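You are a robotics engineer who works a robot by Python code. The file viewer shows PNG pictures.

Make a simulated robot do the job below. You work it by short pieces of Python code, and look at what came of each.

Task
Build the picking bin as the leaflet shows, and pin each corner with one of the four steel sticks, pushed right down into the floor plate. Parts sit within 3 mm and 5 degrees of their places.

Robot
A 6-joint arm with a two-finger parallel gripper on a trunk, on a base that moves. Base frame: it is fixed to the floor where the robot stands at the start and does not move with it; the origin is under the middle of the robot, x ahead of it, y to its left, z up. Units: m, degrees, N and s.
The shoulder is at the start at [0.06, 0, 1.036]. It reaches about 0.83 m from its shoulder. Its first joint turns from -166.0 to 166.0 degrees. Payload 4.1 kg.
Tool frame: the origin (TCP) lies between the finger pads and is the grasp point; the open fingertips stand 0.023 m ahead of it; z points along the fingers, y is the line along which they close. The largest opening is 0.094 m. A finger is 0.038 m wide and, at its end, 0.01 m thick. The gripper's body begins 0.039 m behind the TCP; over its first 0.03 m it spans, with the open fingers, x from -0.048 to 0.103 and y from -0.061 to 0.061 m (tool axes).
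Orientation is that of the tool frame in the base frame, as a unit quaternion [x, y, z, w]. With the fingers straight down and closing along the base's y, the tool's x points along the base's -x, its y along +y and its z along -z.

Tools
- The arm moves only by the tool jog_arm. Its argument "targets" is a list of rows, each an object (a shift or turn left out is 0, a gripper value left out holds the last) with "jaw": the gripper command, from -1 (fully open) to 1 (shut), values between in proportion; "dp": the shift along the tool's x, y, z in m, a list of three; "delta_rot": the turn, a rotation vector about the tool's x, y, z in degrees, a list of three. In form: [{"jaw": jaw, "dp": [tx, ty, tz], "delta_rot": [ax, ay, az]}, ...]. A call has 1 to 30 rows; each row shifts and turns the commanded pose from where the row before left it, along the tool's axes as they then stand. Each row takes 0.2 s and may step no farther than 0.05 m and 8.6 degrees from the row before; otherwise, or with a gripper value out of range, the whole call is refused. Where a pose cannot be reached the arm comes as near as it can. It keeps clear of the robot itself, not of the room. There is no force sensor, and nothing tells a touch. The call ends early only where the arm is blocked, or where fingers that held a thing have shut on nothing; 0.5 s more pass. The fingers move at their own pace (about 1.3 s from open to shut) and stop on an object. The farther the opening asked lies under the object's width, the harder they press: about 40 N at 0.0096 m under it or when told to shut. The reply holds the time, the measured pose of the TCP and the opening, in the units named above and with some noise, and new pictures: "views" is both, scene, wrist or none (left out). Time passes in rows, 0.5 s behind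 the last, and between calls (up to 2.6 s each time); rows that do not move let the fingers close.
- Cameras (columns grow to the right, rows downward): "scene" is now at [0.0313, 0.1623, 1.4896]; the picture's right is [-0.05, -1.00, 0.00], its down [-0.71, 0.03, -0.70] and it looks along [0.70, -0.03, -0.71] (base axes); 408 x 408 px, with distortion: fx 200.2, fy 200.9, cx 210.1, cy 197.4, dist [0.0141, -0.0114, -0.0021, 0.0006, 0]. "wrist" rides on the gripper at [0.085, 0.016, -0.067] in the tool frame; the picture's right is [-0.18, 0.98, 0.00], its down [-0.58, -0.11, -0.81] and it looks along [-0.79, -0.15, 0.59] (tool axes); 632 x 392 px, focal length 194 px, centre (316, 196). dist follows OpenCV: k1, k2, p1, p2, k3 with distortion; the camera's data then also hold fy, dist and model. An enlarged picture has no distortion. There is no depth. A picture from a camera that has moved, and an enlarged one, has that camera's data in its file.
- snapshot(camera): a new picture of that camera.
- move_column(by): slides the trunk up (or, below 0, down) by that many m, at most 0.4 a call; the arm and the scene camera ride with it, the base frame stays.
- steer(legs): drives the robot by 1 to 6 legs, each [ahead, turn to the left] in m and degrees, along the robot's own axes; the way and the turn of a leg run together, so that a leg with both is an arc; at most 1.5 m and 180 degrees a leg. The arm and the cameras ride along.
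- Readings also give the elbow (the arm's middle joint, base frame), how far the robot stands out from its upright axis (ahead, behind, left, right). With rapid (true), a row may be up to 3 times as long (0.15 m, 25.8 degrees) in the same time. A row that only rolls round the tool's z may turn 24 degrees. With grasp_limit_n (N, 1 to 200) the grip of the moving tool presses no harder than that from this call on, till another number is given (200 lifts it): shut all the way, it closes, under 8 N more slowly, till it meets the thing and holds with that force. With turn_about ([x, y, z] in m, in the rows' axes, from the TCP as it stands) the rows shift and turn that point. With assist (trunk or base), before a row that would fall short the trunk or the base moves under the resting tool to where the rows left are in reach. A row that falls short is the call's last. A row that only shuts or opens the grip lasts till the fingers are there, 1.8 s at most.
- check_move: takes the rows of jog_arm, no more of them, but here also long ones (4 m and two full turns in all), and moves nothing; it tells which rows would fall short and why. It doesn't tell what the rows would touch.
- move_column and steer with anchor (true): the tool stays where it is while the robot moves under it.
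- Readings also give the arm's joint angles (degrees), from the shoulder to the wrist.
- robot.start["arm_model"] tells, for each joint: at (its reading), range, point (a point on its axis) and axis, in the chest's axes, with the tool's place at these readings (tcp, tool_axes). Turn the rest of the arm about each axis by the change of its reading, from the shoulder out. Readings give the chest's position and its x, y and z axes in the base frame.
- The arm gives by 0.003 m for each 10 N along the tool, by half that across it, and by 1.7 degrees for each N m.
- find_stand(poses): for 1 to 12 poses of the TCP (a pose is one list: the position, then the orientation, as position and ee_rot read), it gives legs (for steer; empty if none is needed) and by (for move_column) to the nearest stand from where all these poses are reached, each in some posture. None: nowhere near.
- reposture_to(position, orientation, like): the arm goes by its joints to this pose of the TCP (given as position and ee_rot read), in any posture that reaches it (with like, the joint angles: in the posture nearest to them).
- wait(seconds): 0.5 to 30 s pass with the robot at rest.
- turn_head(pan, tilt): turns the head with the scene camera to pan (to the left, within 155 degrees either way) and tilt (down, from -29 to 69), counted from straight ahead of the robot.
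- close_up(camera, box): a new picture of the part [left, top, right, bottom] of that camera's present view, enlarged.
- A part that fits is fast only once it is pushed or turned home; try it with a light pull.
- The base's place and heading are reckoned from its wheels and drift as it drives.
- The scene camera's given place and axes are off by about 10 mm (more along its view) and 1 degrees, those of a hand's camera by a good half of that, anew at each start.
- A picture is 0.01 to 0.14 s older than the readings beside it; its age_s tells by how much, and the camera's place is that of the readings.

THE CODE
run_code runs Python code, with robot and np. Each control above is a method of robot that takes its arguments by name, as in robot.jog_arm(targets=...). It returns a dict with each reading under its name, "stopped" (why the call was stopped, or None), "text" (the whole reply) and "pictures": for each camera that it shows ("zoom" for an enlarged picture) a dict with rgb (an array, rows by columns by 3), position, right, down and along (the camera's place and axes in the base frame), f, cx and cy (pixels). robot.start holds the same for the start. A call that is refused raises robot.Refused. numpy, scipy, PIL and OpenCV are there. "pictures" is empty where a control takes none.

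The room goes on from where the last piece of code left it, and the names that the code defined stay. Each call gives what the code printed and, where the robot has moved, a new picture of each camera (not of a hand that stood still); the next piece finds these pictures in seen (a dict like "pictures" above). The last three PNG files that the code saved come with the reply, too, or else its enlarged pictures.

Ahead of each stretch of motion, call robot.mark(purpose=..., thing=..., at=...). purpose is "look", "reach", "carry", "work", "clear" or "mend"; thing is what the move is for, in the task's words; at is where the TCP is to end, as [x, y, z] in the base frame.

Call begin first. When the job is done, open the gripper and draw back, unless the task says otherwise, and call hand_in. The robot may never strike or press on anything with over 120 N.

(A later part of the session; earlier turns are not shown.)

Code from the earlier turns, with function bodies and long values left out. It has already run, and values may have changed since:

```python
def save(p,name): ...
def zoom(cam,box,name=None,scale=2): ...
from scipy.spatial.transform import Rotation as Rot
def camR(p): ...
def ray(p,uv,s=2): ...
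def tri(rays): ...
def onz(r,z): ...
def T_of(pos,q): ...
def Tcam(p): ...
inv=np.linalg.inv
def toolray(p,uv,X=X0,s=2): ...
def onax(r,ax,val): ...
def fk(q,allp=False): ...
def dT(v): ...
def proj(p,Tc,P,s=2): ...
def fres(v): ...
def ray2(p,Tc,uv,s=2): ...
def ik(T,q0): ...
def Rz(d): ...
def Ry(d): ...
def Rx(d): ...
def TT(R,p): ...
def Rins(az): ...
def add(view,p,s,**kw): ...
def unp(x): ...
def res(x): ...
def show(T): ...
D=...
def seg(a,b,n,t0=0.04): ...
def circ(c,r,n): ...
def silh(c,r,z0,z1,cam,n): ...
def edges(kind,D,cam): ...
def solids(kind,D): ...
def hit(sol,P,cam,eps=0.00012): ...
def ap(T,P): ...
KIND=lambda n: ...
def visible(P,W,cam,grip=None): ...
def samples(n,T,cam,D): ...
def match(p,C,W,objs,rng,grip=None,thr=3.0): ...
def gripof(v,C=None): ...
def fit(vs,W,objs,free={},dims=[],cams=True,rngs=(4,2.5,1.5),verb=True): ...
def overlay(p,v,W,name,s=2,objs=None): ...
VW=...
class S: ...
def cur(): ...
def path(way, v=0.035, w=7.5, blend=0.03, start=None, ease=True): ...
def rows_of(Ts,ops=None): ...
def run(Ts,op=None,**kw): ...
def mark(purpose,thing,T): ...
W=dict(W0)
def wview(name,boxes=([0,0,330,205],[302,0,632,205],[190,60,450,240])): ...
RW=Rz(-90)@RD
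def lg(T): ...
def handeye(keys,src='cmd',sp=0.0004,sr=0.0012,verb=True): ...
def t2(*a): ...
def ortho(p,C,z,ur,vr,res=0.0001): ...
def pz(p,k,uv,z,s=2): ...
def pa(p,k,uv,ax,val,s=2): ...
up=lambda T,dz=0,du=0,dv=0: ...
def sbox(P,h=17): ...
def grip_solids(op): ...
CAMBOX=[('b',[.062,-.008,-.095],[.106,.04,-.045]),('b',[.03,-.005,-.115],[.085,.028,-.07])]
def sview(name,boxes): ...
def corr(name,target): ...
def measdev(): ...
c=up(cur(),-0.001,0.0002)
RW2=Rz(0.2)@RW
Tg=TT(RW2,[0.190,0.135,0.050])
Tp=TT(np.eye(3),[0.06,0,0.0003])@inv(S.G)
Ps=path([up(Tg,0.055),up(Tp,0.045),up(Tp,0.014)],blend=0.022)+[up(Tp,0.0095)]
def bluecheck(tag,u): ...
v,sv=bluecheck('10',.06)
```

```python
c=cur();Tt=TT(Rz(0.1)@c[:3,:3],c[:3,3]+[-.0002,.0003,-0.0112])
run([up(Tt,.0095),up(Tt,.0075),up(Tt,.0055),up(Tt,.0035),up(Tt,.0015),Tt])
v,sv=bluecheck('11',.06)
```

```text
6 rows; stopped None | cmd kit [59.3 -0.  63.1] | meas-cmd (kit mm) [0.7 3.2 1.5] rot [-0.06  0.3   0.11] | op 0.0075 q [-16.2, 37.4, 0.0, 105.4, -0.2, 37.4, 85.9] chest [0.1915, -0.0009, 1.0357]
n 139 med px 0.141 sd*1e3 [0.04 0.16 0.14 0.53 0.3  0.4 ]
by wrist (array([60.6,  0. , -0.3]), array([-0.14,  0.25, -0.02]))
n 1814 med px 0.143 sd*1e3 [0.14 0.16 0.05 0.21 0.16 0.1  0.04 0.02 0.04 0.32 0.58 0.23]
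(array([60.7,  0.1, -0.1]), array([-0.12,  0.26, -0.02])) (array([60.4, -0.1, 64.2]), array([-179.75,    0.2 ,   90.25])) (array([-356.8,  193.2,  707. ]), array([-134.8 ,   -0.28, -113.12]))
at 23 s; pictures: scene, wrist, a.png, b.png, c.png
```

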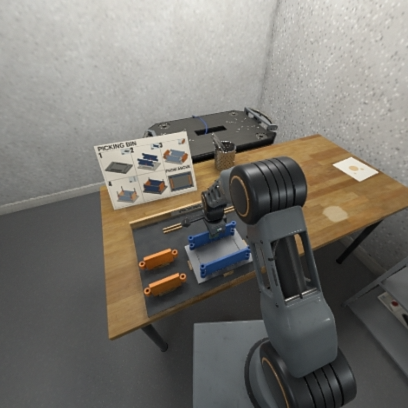

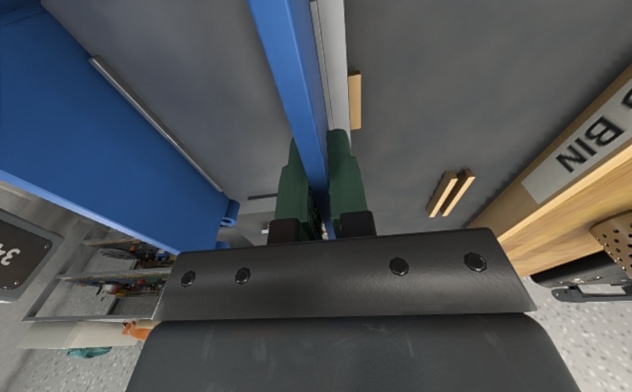

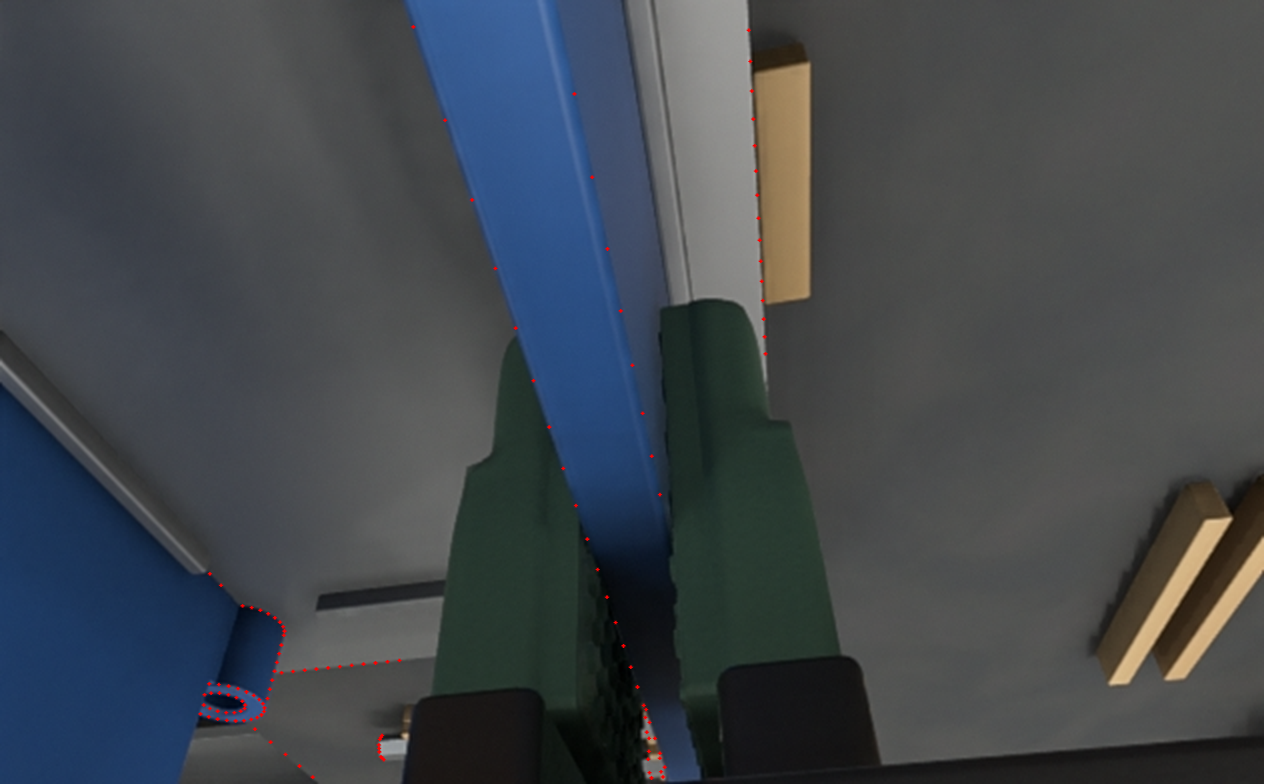

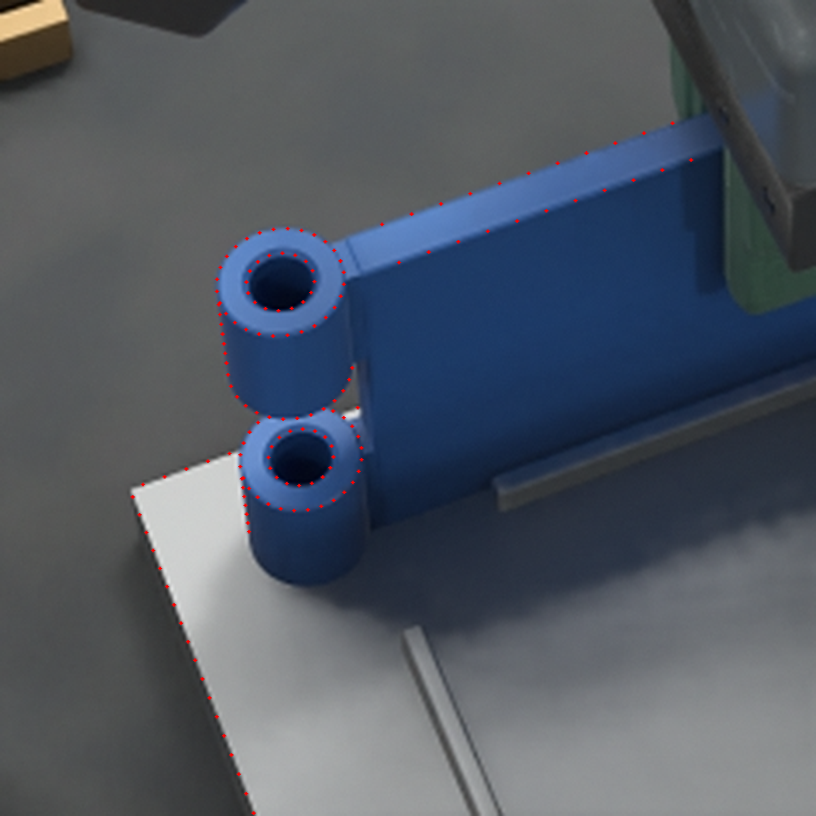

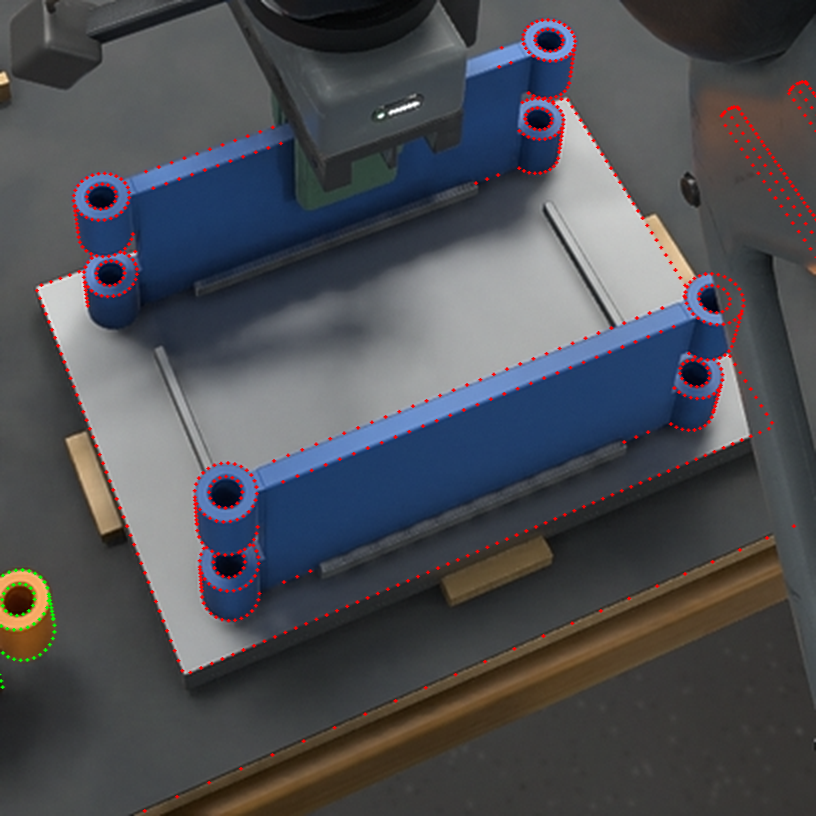

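```python
c=up(cur(),0.0005,-0.0005)
run([c])
mark('clear','second blue long wall',up(c,0.055))
Ps=[c]+path([up(c,0.055)],start=c,v=0.03);run(Ps,op=0.04)
W['b1']=TT(np.eye(3),[.0602,0,0.0002])
v=wview('W12');sv=sview('S12',[[181,219,259,297],[130,238,198,306],sbox([.06,.07,.03]),sbox([.06,-.07,.03])])
fit([v],W,list(W),rngs=(8,4,2))
fit([v,sv],W,list(W),{'b1':range(6)},rngs=(6,4,2,1.5));print(show(W['b1']),show(v['C']@inv(S.X)),show(sv['C']))
overlay(sv['pics'][0],sv,W,'a.png',2)
if np.linalg.norm(W['b1'][:3,3]-[.06,0,0])<0.001:
    Tg=TT(RW2,[0.0492,0.220,0.050])
    mark('reach','first orange end wall',Tg)
    Ps=path([up(Tg,0.075),Tg],blend=0.025);print(np.round([p[:3,3]*1000 for p in Ps]))
    run(Ps+[Tg],op=[0.04]*len(Ps)+[0.0])
    v=wview('W13')
    fit([v],W,[n for n in W if n!='o2'],rngs=(8,4,2,1.5));print(show(v['C']@inv(S.X)),show(cur()))
    for p,n in zip(v['pics'][:2],'bc'):overlay(p,v,W,n+'.png')
```

```text
1 rows; stopped None | cmd kit [58.8 -0.  63.6] | meas-cmd (kit mm) [1.2 3.5 1. ] rot [-0.06  0.3   0.11] | op 0.0075 q [-16.2, 37.3, 0.0, 105.5, -0.2, 37.3, 86.0] chest [0.1917, -0.0007, 1.0357]
4 rows; stopped None | cmd kit [ 58.8  -0.  118.6] | meas-cmd (kit mm) [-0.1  1.7 -0.8] rot [-0.02  0.04  0.11] | op 0.0394 q [-16.1, 30.4, 0.0, 105.7, -0.2, 43.9, 85.8] chest [0.1919, -0.0006, 1.0357]
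n 864 med px 0.177 sd*1e3 [0.04 0.05 0.06 0.19 0.22 0.21]
n 2561 med px 0.143 sd*1e3 [0.13 0.15 0.05 0.2  0.15 0.09 0.03 0.02 0.04 0.3  0.43 0.21]
(array([60.5,  0.1,  0. ]), array([-0.13,  0.05, -0.03])) (array([ 59.5,  -0.7, 118. ]), array([-179.91,    0.17,   90.21])) (array([-356.2,  193.3,  707. ]), array([-134.83,   -0.29, -113.11]))
[[ 58.  16. 119.]
 [ 57.  49. 120.]
 [ 55.  82. 121.]
 [ 54. 115. 122.]
 [ 52. 147. 123.]
 [ 51. 180. 124.]
 [ 50. 209. 121.]
 [ 49. 220.  99.]
 [ 49. 220.  66.]
 [ 49. 220.  50.]]
11 rows; stopped None | cmd kit [ 49.2 220.   50. ] | meas-cmd (kit mm) [-1.4  4.9  0.7] rot [-0.13  0.14  0.26] | op 0.0117 q [-43.6, 42.5, 0.0, 98.7, -0.2, 39.0, 113.3] chest [0.1918, -0.0006, 1.0357]
n 192 med px 0.24 sd*1e3 [0.12 0.1  0.05 0.41 0.6  0.5 ]
(array([ 49.9, 220.7,  51. ]), array([-179.84,    0.05,   90.22])) (array([ 49.2, 220. ,  50. ]), array([180. ,   0. ,  90.2]))
at 28 s; pictures: scene, wrist, a.png, b.png, c.png
```

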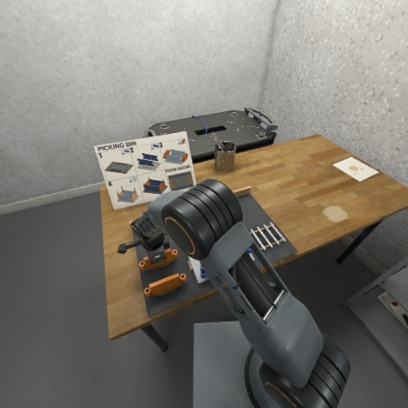

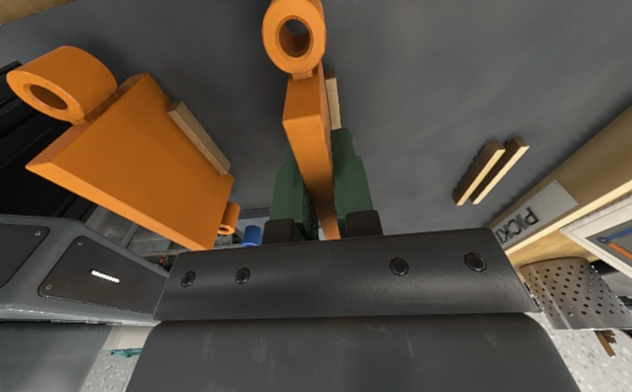

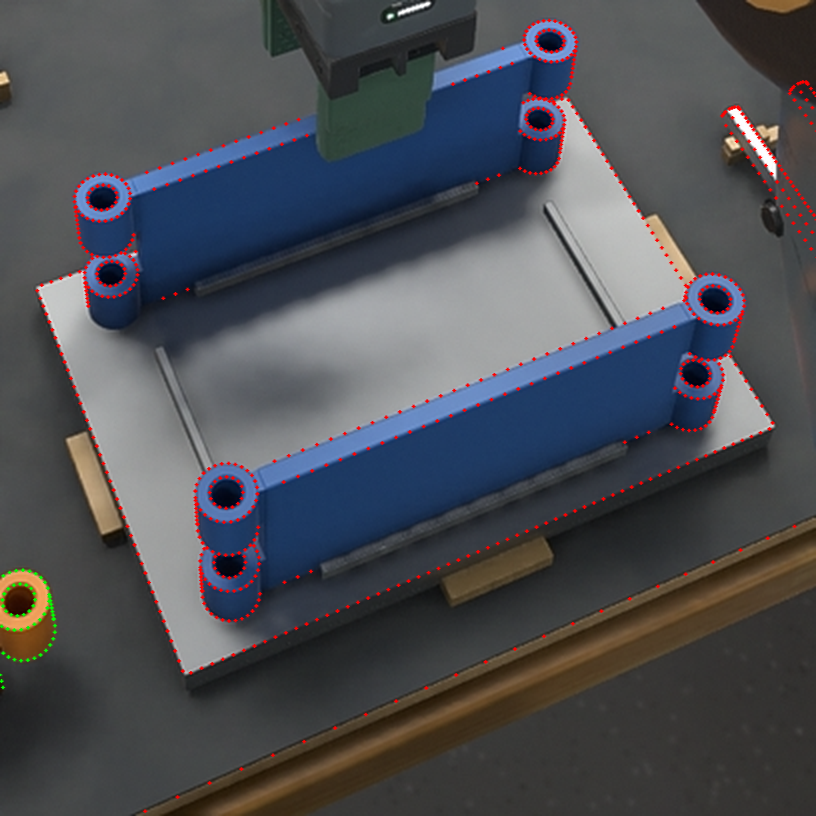

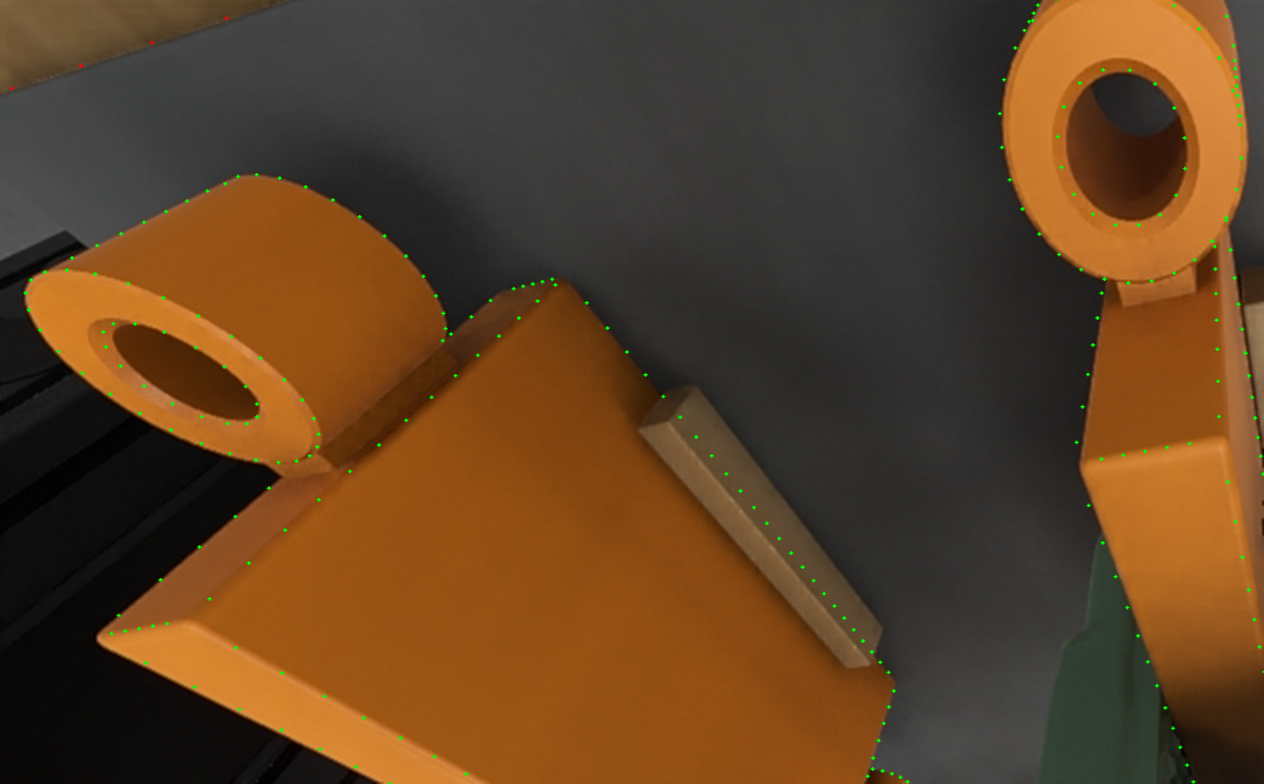

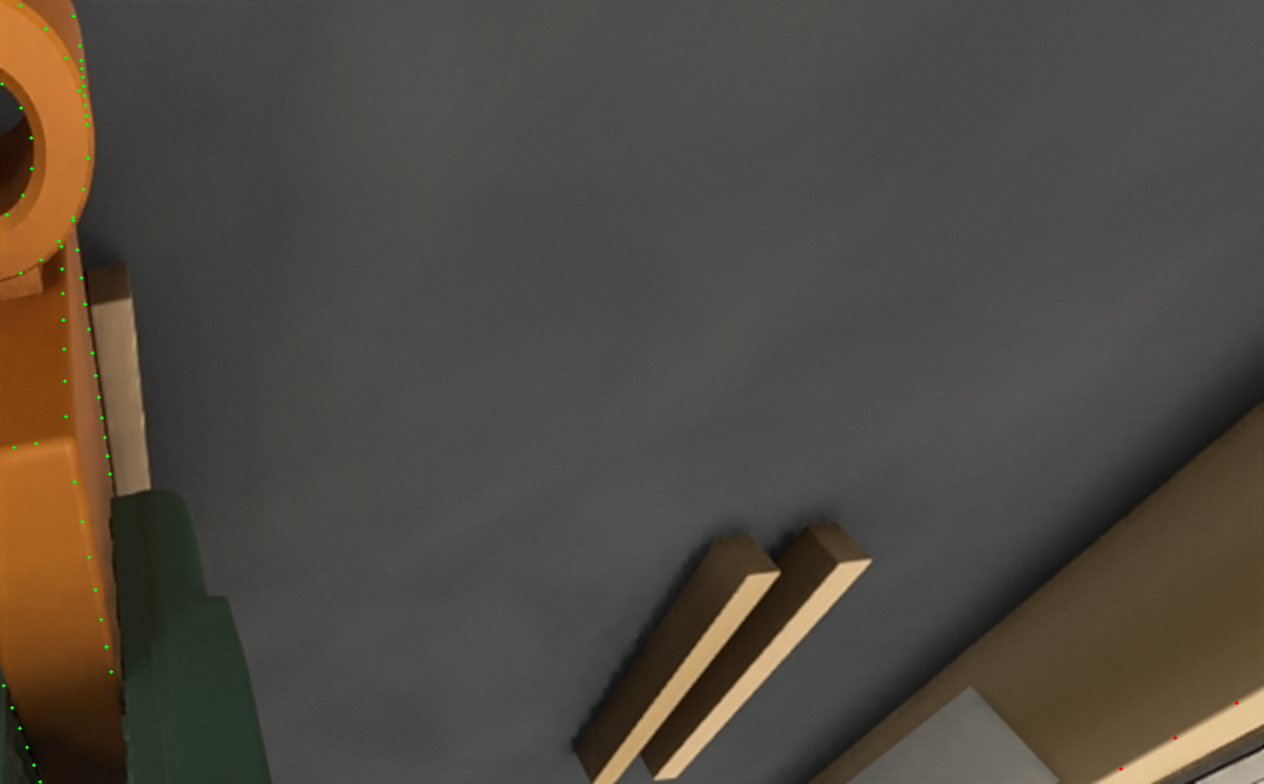

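```python
_edges=edges
D.update(ri=0.0057,rb=0.0048,dc=0.0008)
def edges(kind,D,cam):
    P,T=_edges(kind,D,cam);E=[]
    if kind=='blue':
        for s in(1,-1):
            for z in(D['H'],D['k1']):E.append(circ([0,s*D['hv'],z-D['dc']],D['rb'],16))
    if kind=='orange':
        for s in(1,-1):E.append(circ([0,s*D['hu'],D['o2']-D['dc']],D['rb'],16))
    if E:return np.concatenate([P]+[e[0] for e in E]),np.concatenate([T]+[e[1] for e in E])
    return P,T
_solids=solids
def solids(kind,D):
    S_=_solids(kind,D)
    if kind=='plate':
        S_=S_[:1]
        for s in(1,-1):
            for k in(1,-1):S_.append(('b',[s*.06+k*.0065-.002,-.06,0],[s*.06+k*.0065+.002,.06,.006]))
            S_.append(('b',[-.035,s*.0817-.002,0],[.035,s*.0817+.002,.006]))
    return S_
_hit=hit
def hit(sol,P,cam,eps=0.00012):
    h=_hit(sol,P,cam,eps)
    if sol[0]=='c' and sol[2]<0.02:
        h&=~((np.linalg.norm(P[:,:2]-sol[1],axis=1)<0.0054)&(abs(P[:,2]-sol[4])<0.0015))
    return h
v['pics'].append(zoom('wrist',[220,0,380,100]))
fit([v],W,['o1','o2','m','b2'],{'o2':range(6)},['ri','rb','dc'],rngs=(4,3,2));print({k:round(D[k]*1000,2) for k in('ri','rb','dc')})
print(show(W['o2']),show(v['C']@inv(S.X)));S.G=S.X@inv(v['C'])@W['o2'];print(show(S.G))
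overlay(v['pics'][3],v,W,'a.png')
Tp=TT(Rz(90),[0.0001,0.090,0.0004])@inv(S.G);print(show(Tp))
Ts=up(Tp,0.003,0,0.026)
Ps=path([up(Tg,0.10),TT(Rz(80)@RW2,[0.005,0.135,0.165]),up(Ts,0.06),Ts],blend=0.03,w=8.2)
# clearance check
def surf(n,T):
    P=[]
    for s in solids(KIND(n),D):
        if s[0]=='b':
            g=np.stack(np.meshgrid(*[np.linspace(a,b,max(2,int((b-a)/.004))) for a,b in zip(s[1],s[2])]),-1).reshape(-1,3);P.append(g)
        elif s[0]=='c':
            for z in np.linspace(s[3],s[4],6):P.append(circ([*s[1],z],s[2],16)[0])
        else:
            for z in np.linspace(-D['sl'],D['sl'],30):P.append(circ([0,0,z],.0046,6)[0])
    return ap(T,np.concatenate(P))
from scipy.spatial import cKDTree
def gripsurf(op):
    P=[]
    for s in grip_solids(op)+CAMBOX:
        if s[0]=='b':P.append(np.stack(np.meshgrid(*[np.linspace(a,b,max(2,int((b-a)/.006))) for a,b in zip(s[1],s[2])]),-1).reshape(-1,3))
        else:
            for z in np.linspace(s[3],s[4],12):P.append(circ([*s[1],z],s[2]+.005,24)[0])
    return np.concatenate(P)
def clear(Ps,held=None,op=None):
    tr=cKDTree(np.concatenate([surf(n,T) for n,T in W.items() if n not in(held,'m')]));g=gripsurf(S.op if op is None else op)
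    for T in Ps:
        a=tr.query(surf(held,T@S.G))[0].min()*1000 if held else 0
        G=ap(T,g);print(np.round(T[:3,3]*1000),'held %.1f hand %.1f minz %.1f'%(a,tr.query(G)[0].min()*1000,G[:,2].min()*1000))
clear(Ps,'o2');print(robot.check_move(targets=rows_of(Ps)[0])['text'])
```

```text
n 521 med px 0.2 sd*1e3 [0.35 0.51 0.41 0.05 0.09 0.12 1.64 0.52 0.72 0.02 0.01 0.03]
{'ri': np.float64(5.92), 'rb': np.float64(4.98), 'dc': np.float64(0.48)}
(array([ 50.3, 220.3, -13.1]), array([0.17, 0.36, 0.09])) (array([ 49.9, 220.7,  50.9]), array([-179.86,    0.03,   90.25]))
(array([-0.4,  0.5, 64. ]), array([-179.8 ,   -0.22,   90.16]))
(array([-0.5, 89.2, 64.4]), array([ 179.78,    0.2 , -179.84]))
[ 49. 220.  67.] held 44.1 hand 58.0 minz 43.0
[ 49. 220. 101.] held 50.6 hand 76.9 minz 77.0
[ 49. 219. 133.] held 54.0 hand 89.3 minz 109.0
[ 47. 215. 150.] held 58.5 hand 96.8 minz 125.7
[ 42. 207. 152.] held 55.0 hand 94.1 minz 128.3
[ 38. 198. 154.] held 52.1 hand 91.1 minz 129.8
[ 34. 190. 155.] held 48.6 hand 88.7 minz 131.3
[ 29. 181. 157.] held 44.1 hand 87.0 minz 132.8
[ 25. 173. 158.] held 40.6 hand 83.2 minz 134.3
[ 20. 164. 160.] held 38.1 hand 80.2 minz 135.8
[ 16. 156. 161.] held 36.6 hand 78.1 minz 137.3
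[ 12. 148. 163.] held 35.8 hand 77.0 minz 138.8
[  7. 139. 163.] held 34.1 hand 75.2 minz 138.6
[  3. 127. 148.] held 21.1 hand 60.9 minz 123.9
[ -0. 117. 118.] held 8.8 hand 37.5 minz 93.8
[ -1. 115.  84.] held 5.7 hand 30.8 minz 60.3
[ -1. 115.  67.] held 3.5 hand 30.2 minz 43.3
every row is in reach
at 28 s; pictures: scene, wrist, a.png
```

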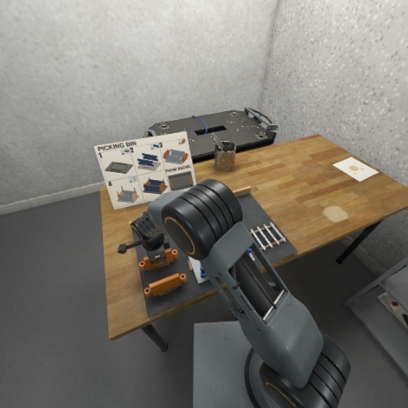

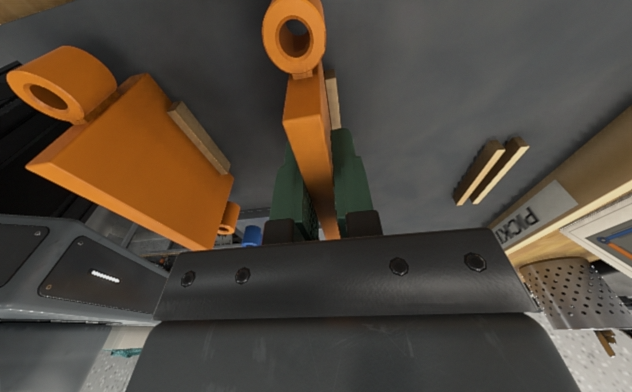

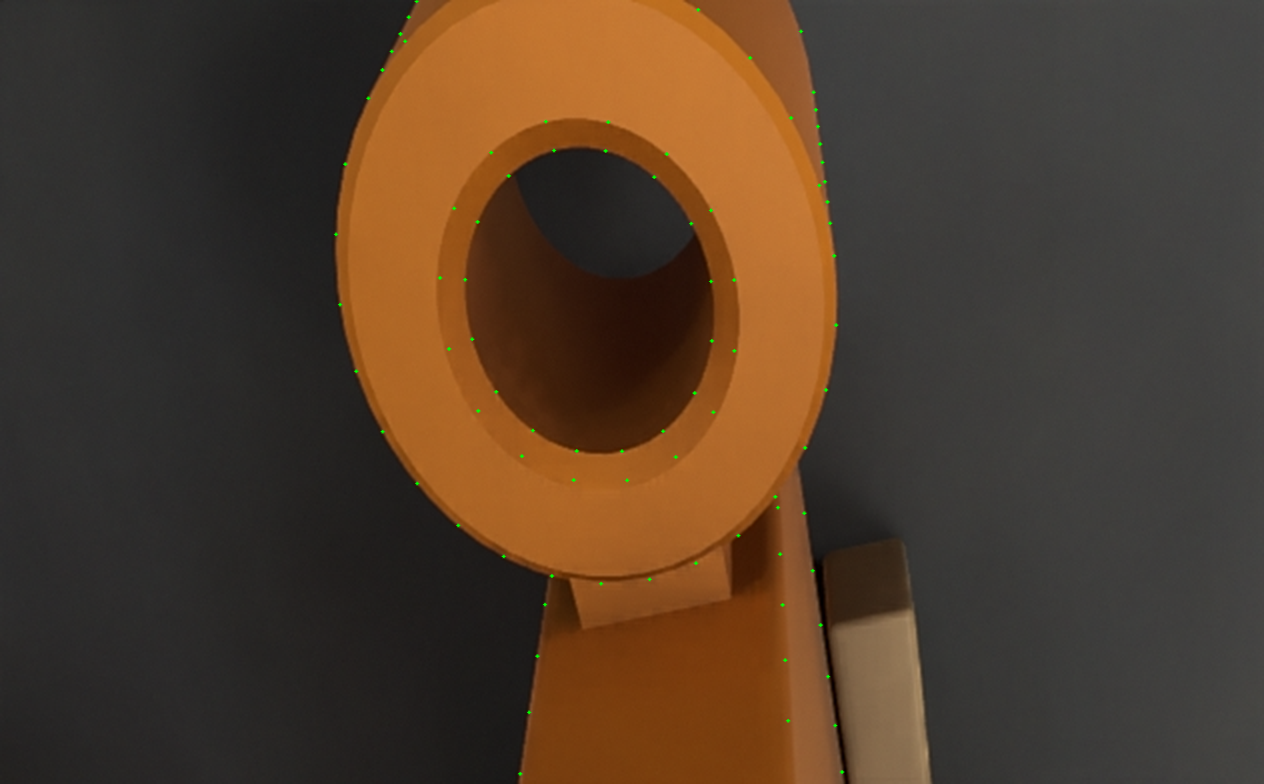

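```python
_edges2=edges
D.update(ri=0.00595,rb=0.005,dc=0.0006)
def edges(kind,D,cam):
    P,T=_edges2(kind,D,cam)
    if kind in('blue','orange'):
        h=D['hv'] if kind=='blue' else D['hu']
        m=abs(np.hypot(P[:,0],abs(P[:,1])-h)-D['ri'])<1e-7;P[m,2]+=0.0004
    return P,T
S.G=TT(Rot.from_euler('xyz',[-179.9,-0.05,90.22],degrees=True).as_matrix(),[-0.0005,0.0005,0.0645])
Tp=TT(Rz(90),[0.0001,0.090,0.0004])@inv(S.G);Ts=up(Tp,0.003,0,0.028)
mark('carry','first orange end wall',Tp)
Ps=path([up(Tg,0.095),TT(Rz(80)@RW2,[0.005,0.135,0.158]),up(Ts,0.06),Ts],blend=0.03,w=8.2)
run(Ps)
def ocheck(tag,n,vv,extra={}):
    W[n]=cur()@S.G
    v=wview('W'+tag,([0,0,330,205],[302,0,632,205],[190,60,450,240],[170,0,390,136]));sv=sview('S'+tag,[[176,214,262,300],[130,238,198,306],sbox([-.06,vv,.035]),sbox([.06,vv,.035])])
    fit([v],W,[k for k in W if k!=n],rngs=(12,8,4,2));W[n]=v['C']@inv(S.X)@S.G;print('by wrist',show(W[n]))
    fit([v,sv],W,list(W),{n:range(6),**extra},rngs=(6,4,2,1.5));print(show(W[n]),show(v['C']@inv(S.X)),show(sv['C']))
    for k in extra:print(k,show(W[k]))
    overlay(v['pics'][0],v,W,'a.png');overlay(sv['pics'][2],sv,W,'b.png',2);overlay(sv['pics'][0],sv,W,'c.png',2)
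    return v,sv
v,sv=ocheck('14','o2',.1)
```

```text
17 rows; stopped None | cmd kit [ -0.5 117.4  67.9] | meas-cmd (kit mm) [0.6 1.3 1.3] rot [-0.04  0.1   0.02] | op 0.0117 q [-32.6, 30.5, 0.0, 117.8, 0.0, 31.6, 12.4] chest [0.1918, -0.0007, 1.0357]
n 598 med px 0.238 sd*1e3 [0.02 0.02 0.02 0.23 0.12 0.11]
by wrist (array([  0.6, 116.6,   3.6]), array([ 0.  ,  0.03, 89.82]))
n 1661 med px 0.184 sd*1e3 [0.31 0.3  0.21 0.45 0.39 0.22 0.03 0.14 0.16 2.79 0.45 0.65]
(array([  1.3, 116.8,   4.9]), array([-0.86,  0.12, 89.97])) (array([ -0. , 116. ,  68.1]), array([ 179.98,    0.1 , -179.96])) (array([-355.4,  194.1,  707.1]), array([-134.86,   -0.37, -113.12]))
at 32 s; pictures: scene, wrist, a.png, b.png, c.png
```

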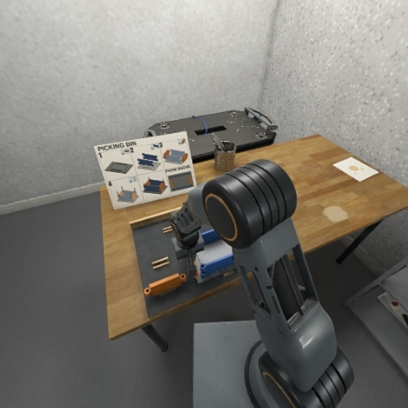

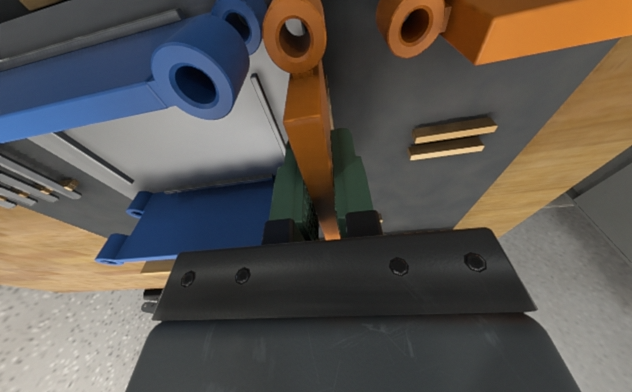

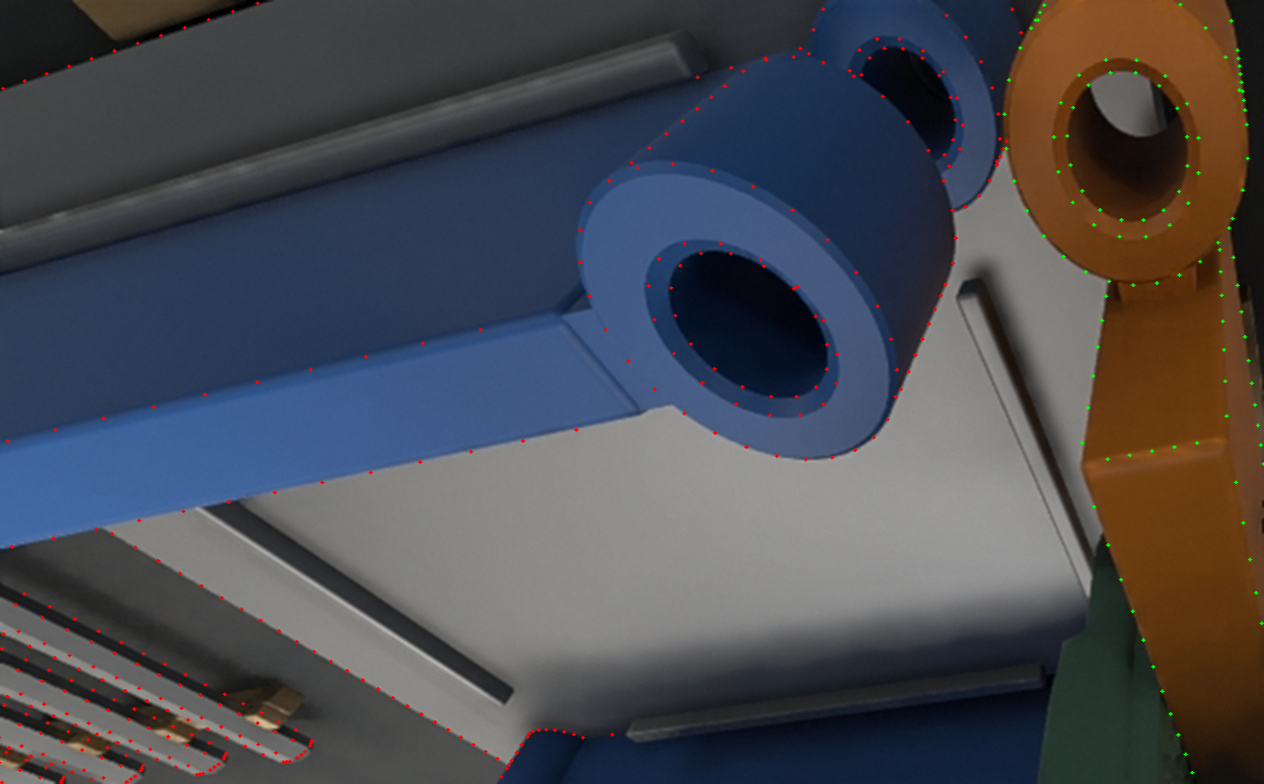

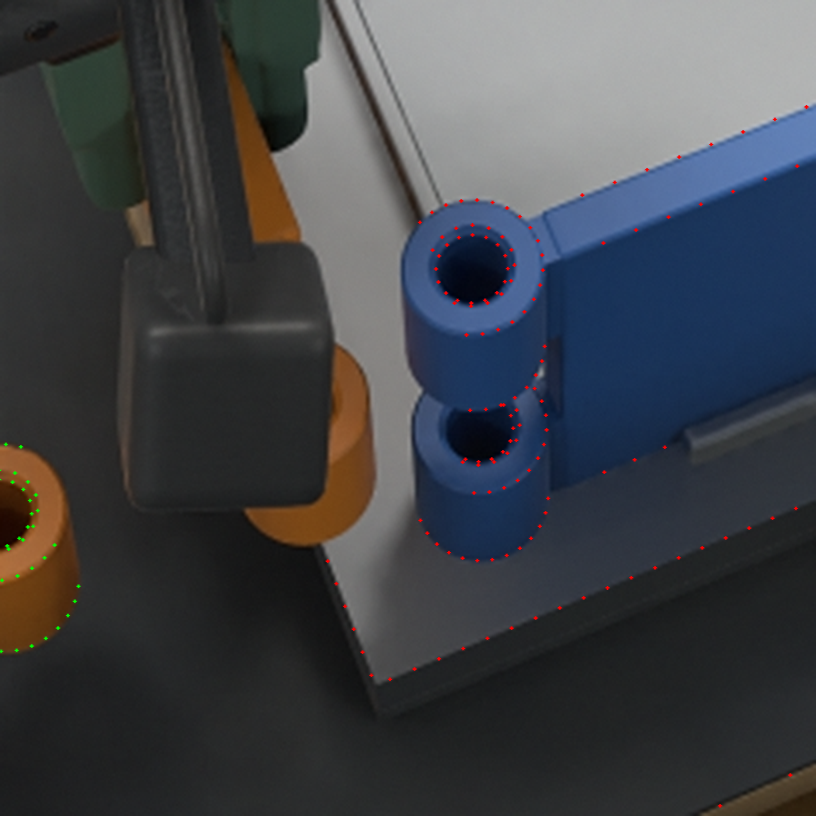

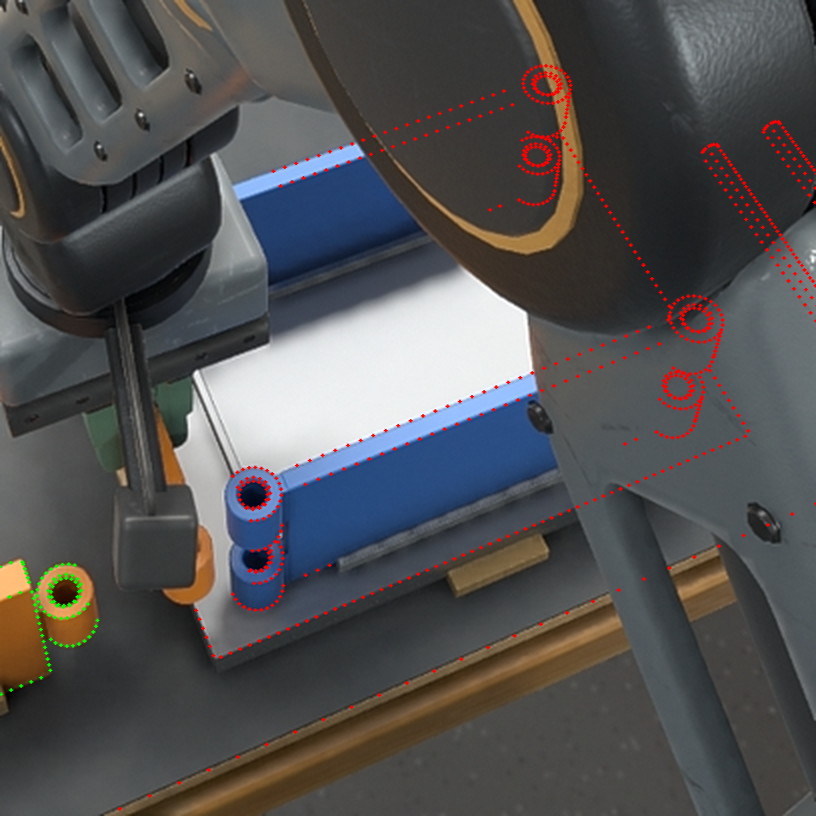

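```python
c=cur();Ta=TT(Rz(0.1)@c[:3,:3],c[:3,3]+[-.0007,-.0035,-0.0039]);Tb=up(Ta,0,0,-0.0222)
mark('work','first orange end wall',Tb)
Ps=[up(Ta,0.0012,0,0.0015),Ta]+path([Tb],start=Ta,v=0.005)
run(Ps)
def ocheck(tag,n,vv,extra={}):
    W[n]=cur()@S.G
    v=wview('W'+tag,([0,0,330,205],[302,0,632,205],[190,60,450,240],[170,0,390,136]));sv=sview('S'+tag,[[176,214,262,300],[130,238,198,306],sbox([-.06,vv,.035]),sbox([.06,vv,.035])])
    if hasattr(S,'off'):v['C']=S.off@v['C']
    fit([v],W,[k for k in W if k!=n],rngs=(12,8,4,2));W[n]=v['C']@inv(S.X)@S.G
    fit([v,sv],W,[k for k in W if k!=n],extra,rngs=(4,2,1.5));W[n]=v['C']@inv(S.X)@S.G;print('by wrist',show(W[n]),'tcp',show(v['C']@inv(S.X)))
    S.off=v['C']@inv(cur()@S.X)
    for k in extra:print(k,show(W[k]))
    overlay(v['pics'][3],v,W,'a.png');overlay(sv['pics'][2],sv,W,'b.png',2);overlay(sv['pics'][0],sv,W,'c.png',2)
    return v,sv
S.off=VW['W14']['C']@inv(c@S.X)
v,sv=ocheck('15','o2',.09,{'b1':(0,1,5),'b2':(0,1,5)})
```

```text
8 rows; stopped None | cmd kit [-1.2 91.7 64. ] | meas-cmd (kit mm) [-0.1  2.7  1.2] rot [ 0.07  0.08 -0.08] | op 0.0117 q [-29.0, 30.3, 0.0, 119.0, 0.1, 30.5, 8.7] chest [0.1918, -0.0007, 1.0357]
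n 630 med px 0.355 sd*1e3 [0.02 0.04 0.03 0.43 0.21 0.23]
n 1247 med px 0.186 sd*1e3 [0.38 0.38 0.23 0.56 0.45 0.26 0.14 0.18 2.23 0.04 0.03 0.29]
by wrist (array([-0. , 91.8,  0.2]), array([-0.15, -0.01, 89.73])) tcp (array([-0.8, 91.2, 64.7]), array([179.94,   0.25, 179.95]))
b1 (array([60.1,  0.2,  0. ]), array([-0.13,  0.05,  0.1 ]))
b2 (array([-60.5,   0.8,   0.2]), array([-0.08,  0.04, -0.2 ]))
at 34 s; pictures: scene, wrist, a.png, b.png, c.png
```

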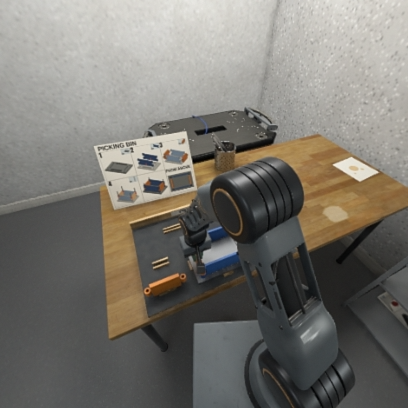

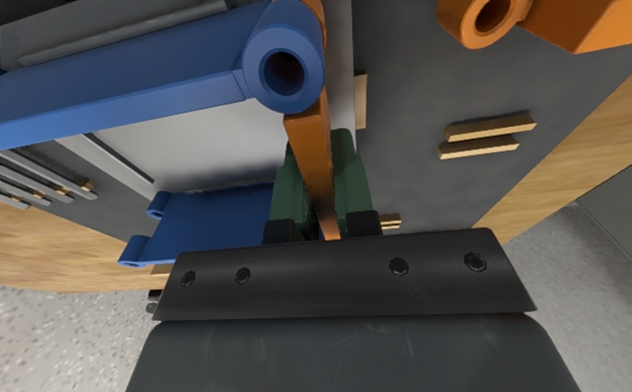

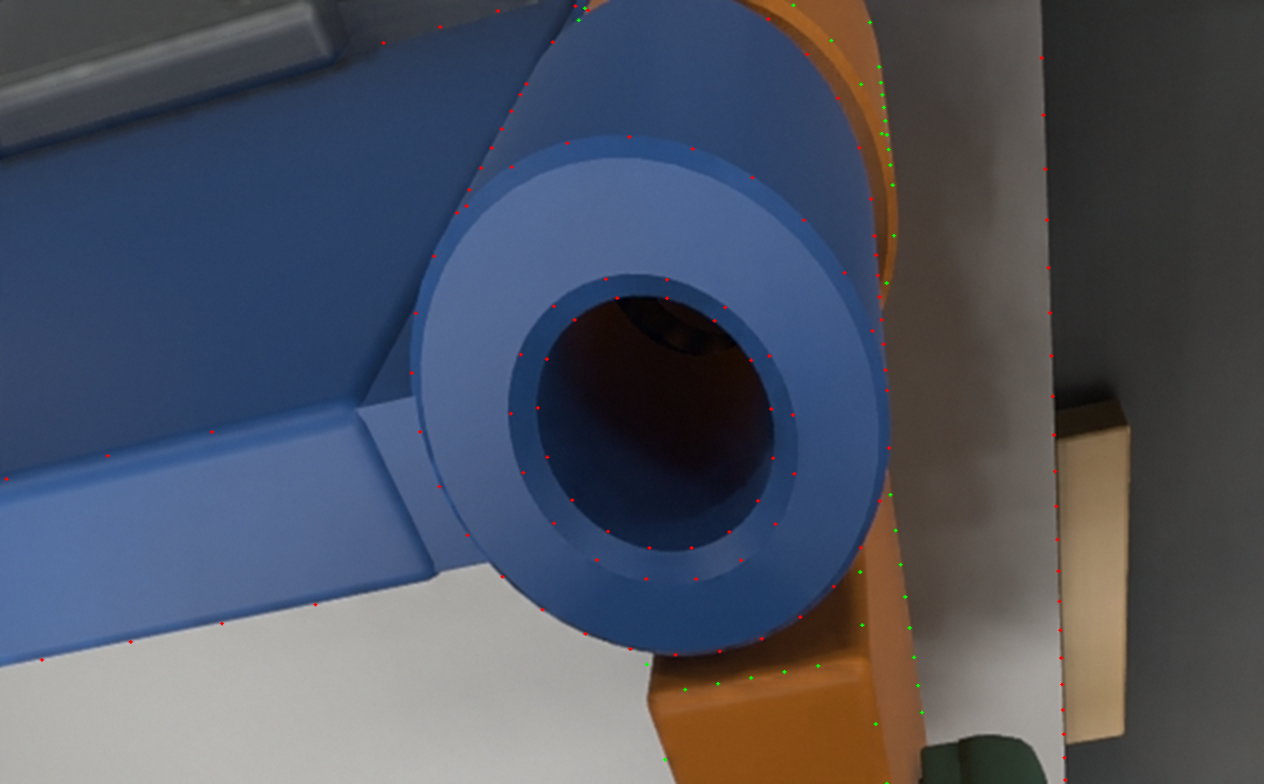

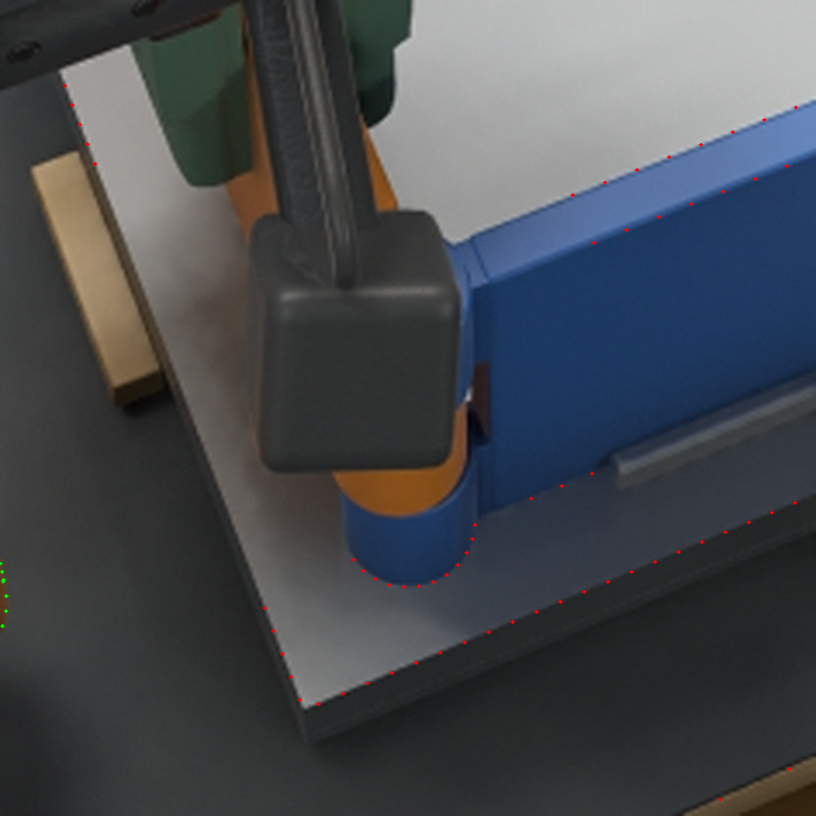

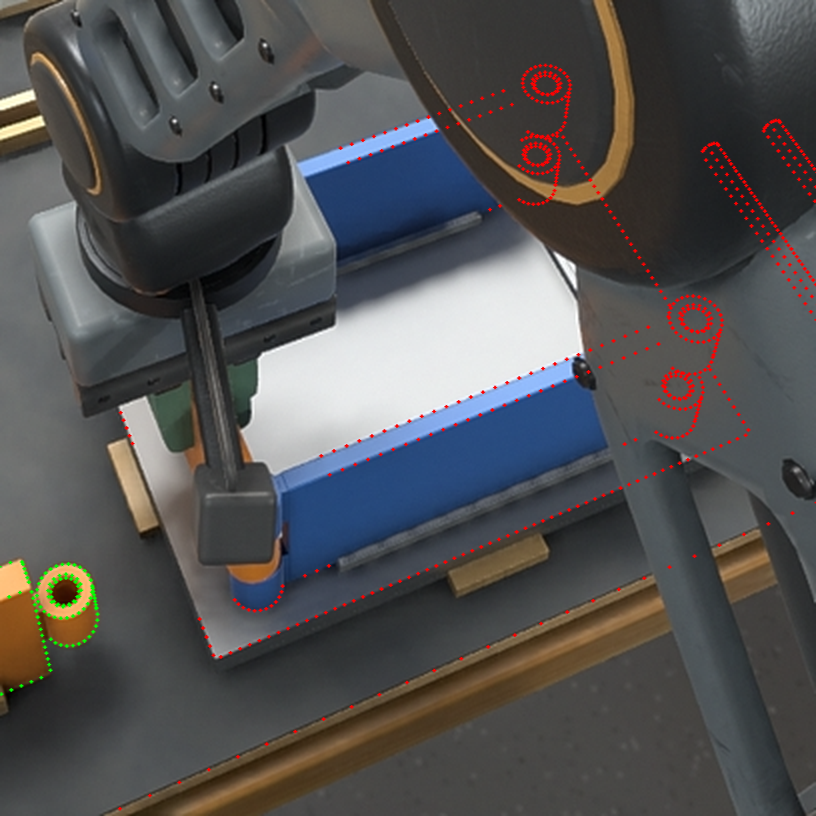

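```python
c=cur();Tc=TT(Rz(0.15)@c[:3,:3],c[:3,3]+[0,-.0017,0])
run([Tc])
v,sv=ocheck('16','o2',.09,{'b2':(0,1,5)})
```

```text
1 rows; stopped None | cmd kit [-1.2 90.  64. ] | meas-cmd (kit mm) [0.2 4.2 1.8] rot [ 0.16 -0.06  0.11] | op 0.0117 q [-28.7, 30.3, 0.0, 119.0, 0.4, 30.5, 7.7] chest [0.1919, -0.0006, 1.0357]
n 626 med px 0.238 sd*1e3 [0.01 0.02 0.02 0.25 0.11 0.14]
n 1254 med px 0.177 sd*1e3 [0.31 0.14 0.15 0.37 0.35 0.19 0.5  0.43 0.26 0.04 0.03 0.34]
by wrist (array([ 0.3, 90.1,  0.3]), array([-0.12, -0.04, 90.21])) tcp (array([-0.4, 89.4, 64.7]), array([ 179.91,    0.22, -179.57]))
b2 (array([-60.5,   0.7,   0.2]), array([-0.08,  0.04, -0.21]))
at 35 s; pictures: scene, wrist, a.png, b.png, c.png
```

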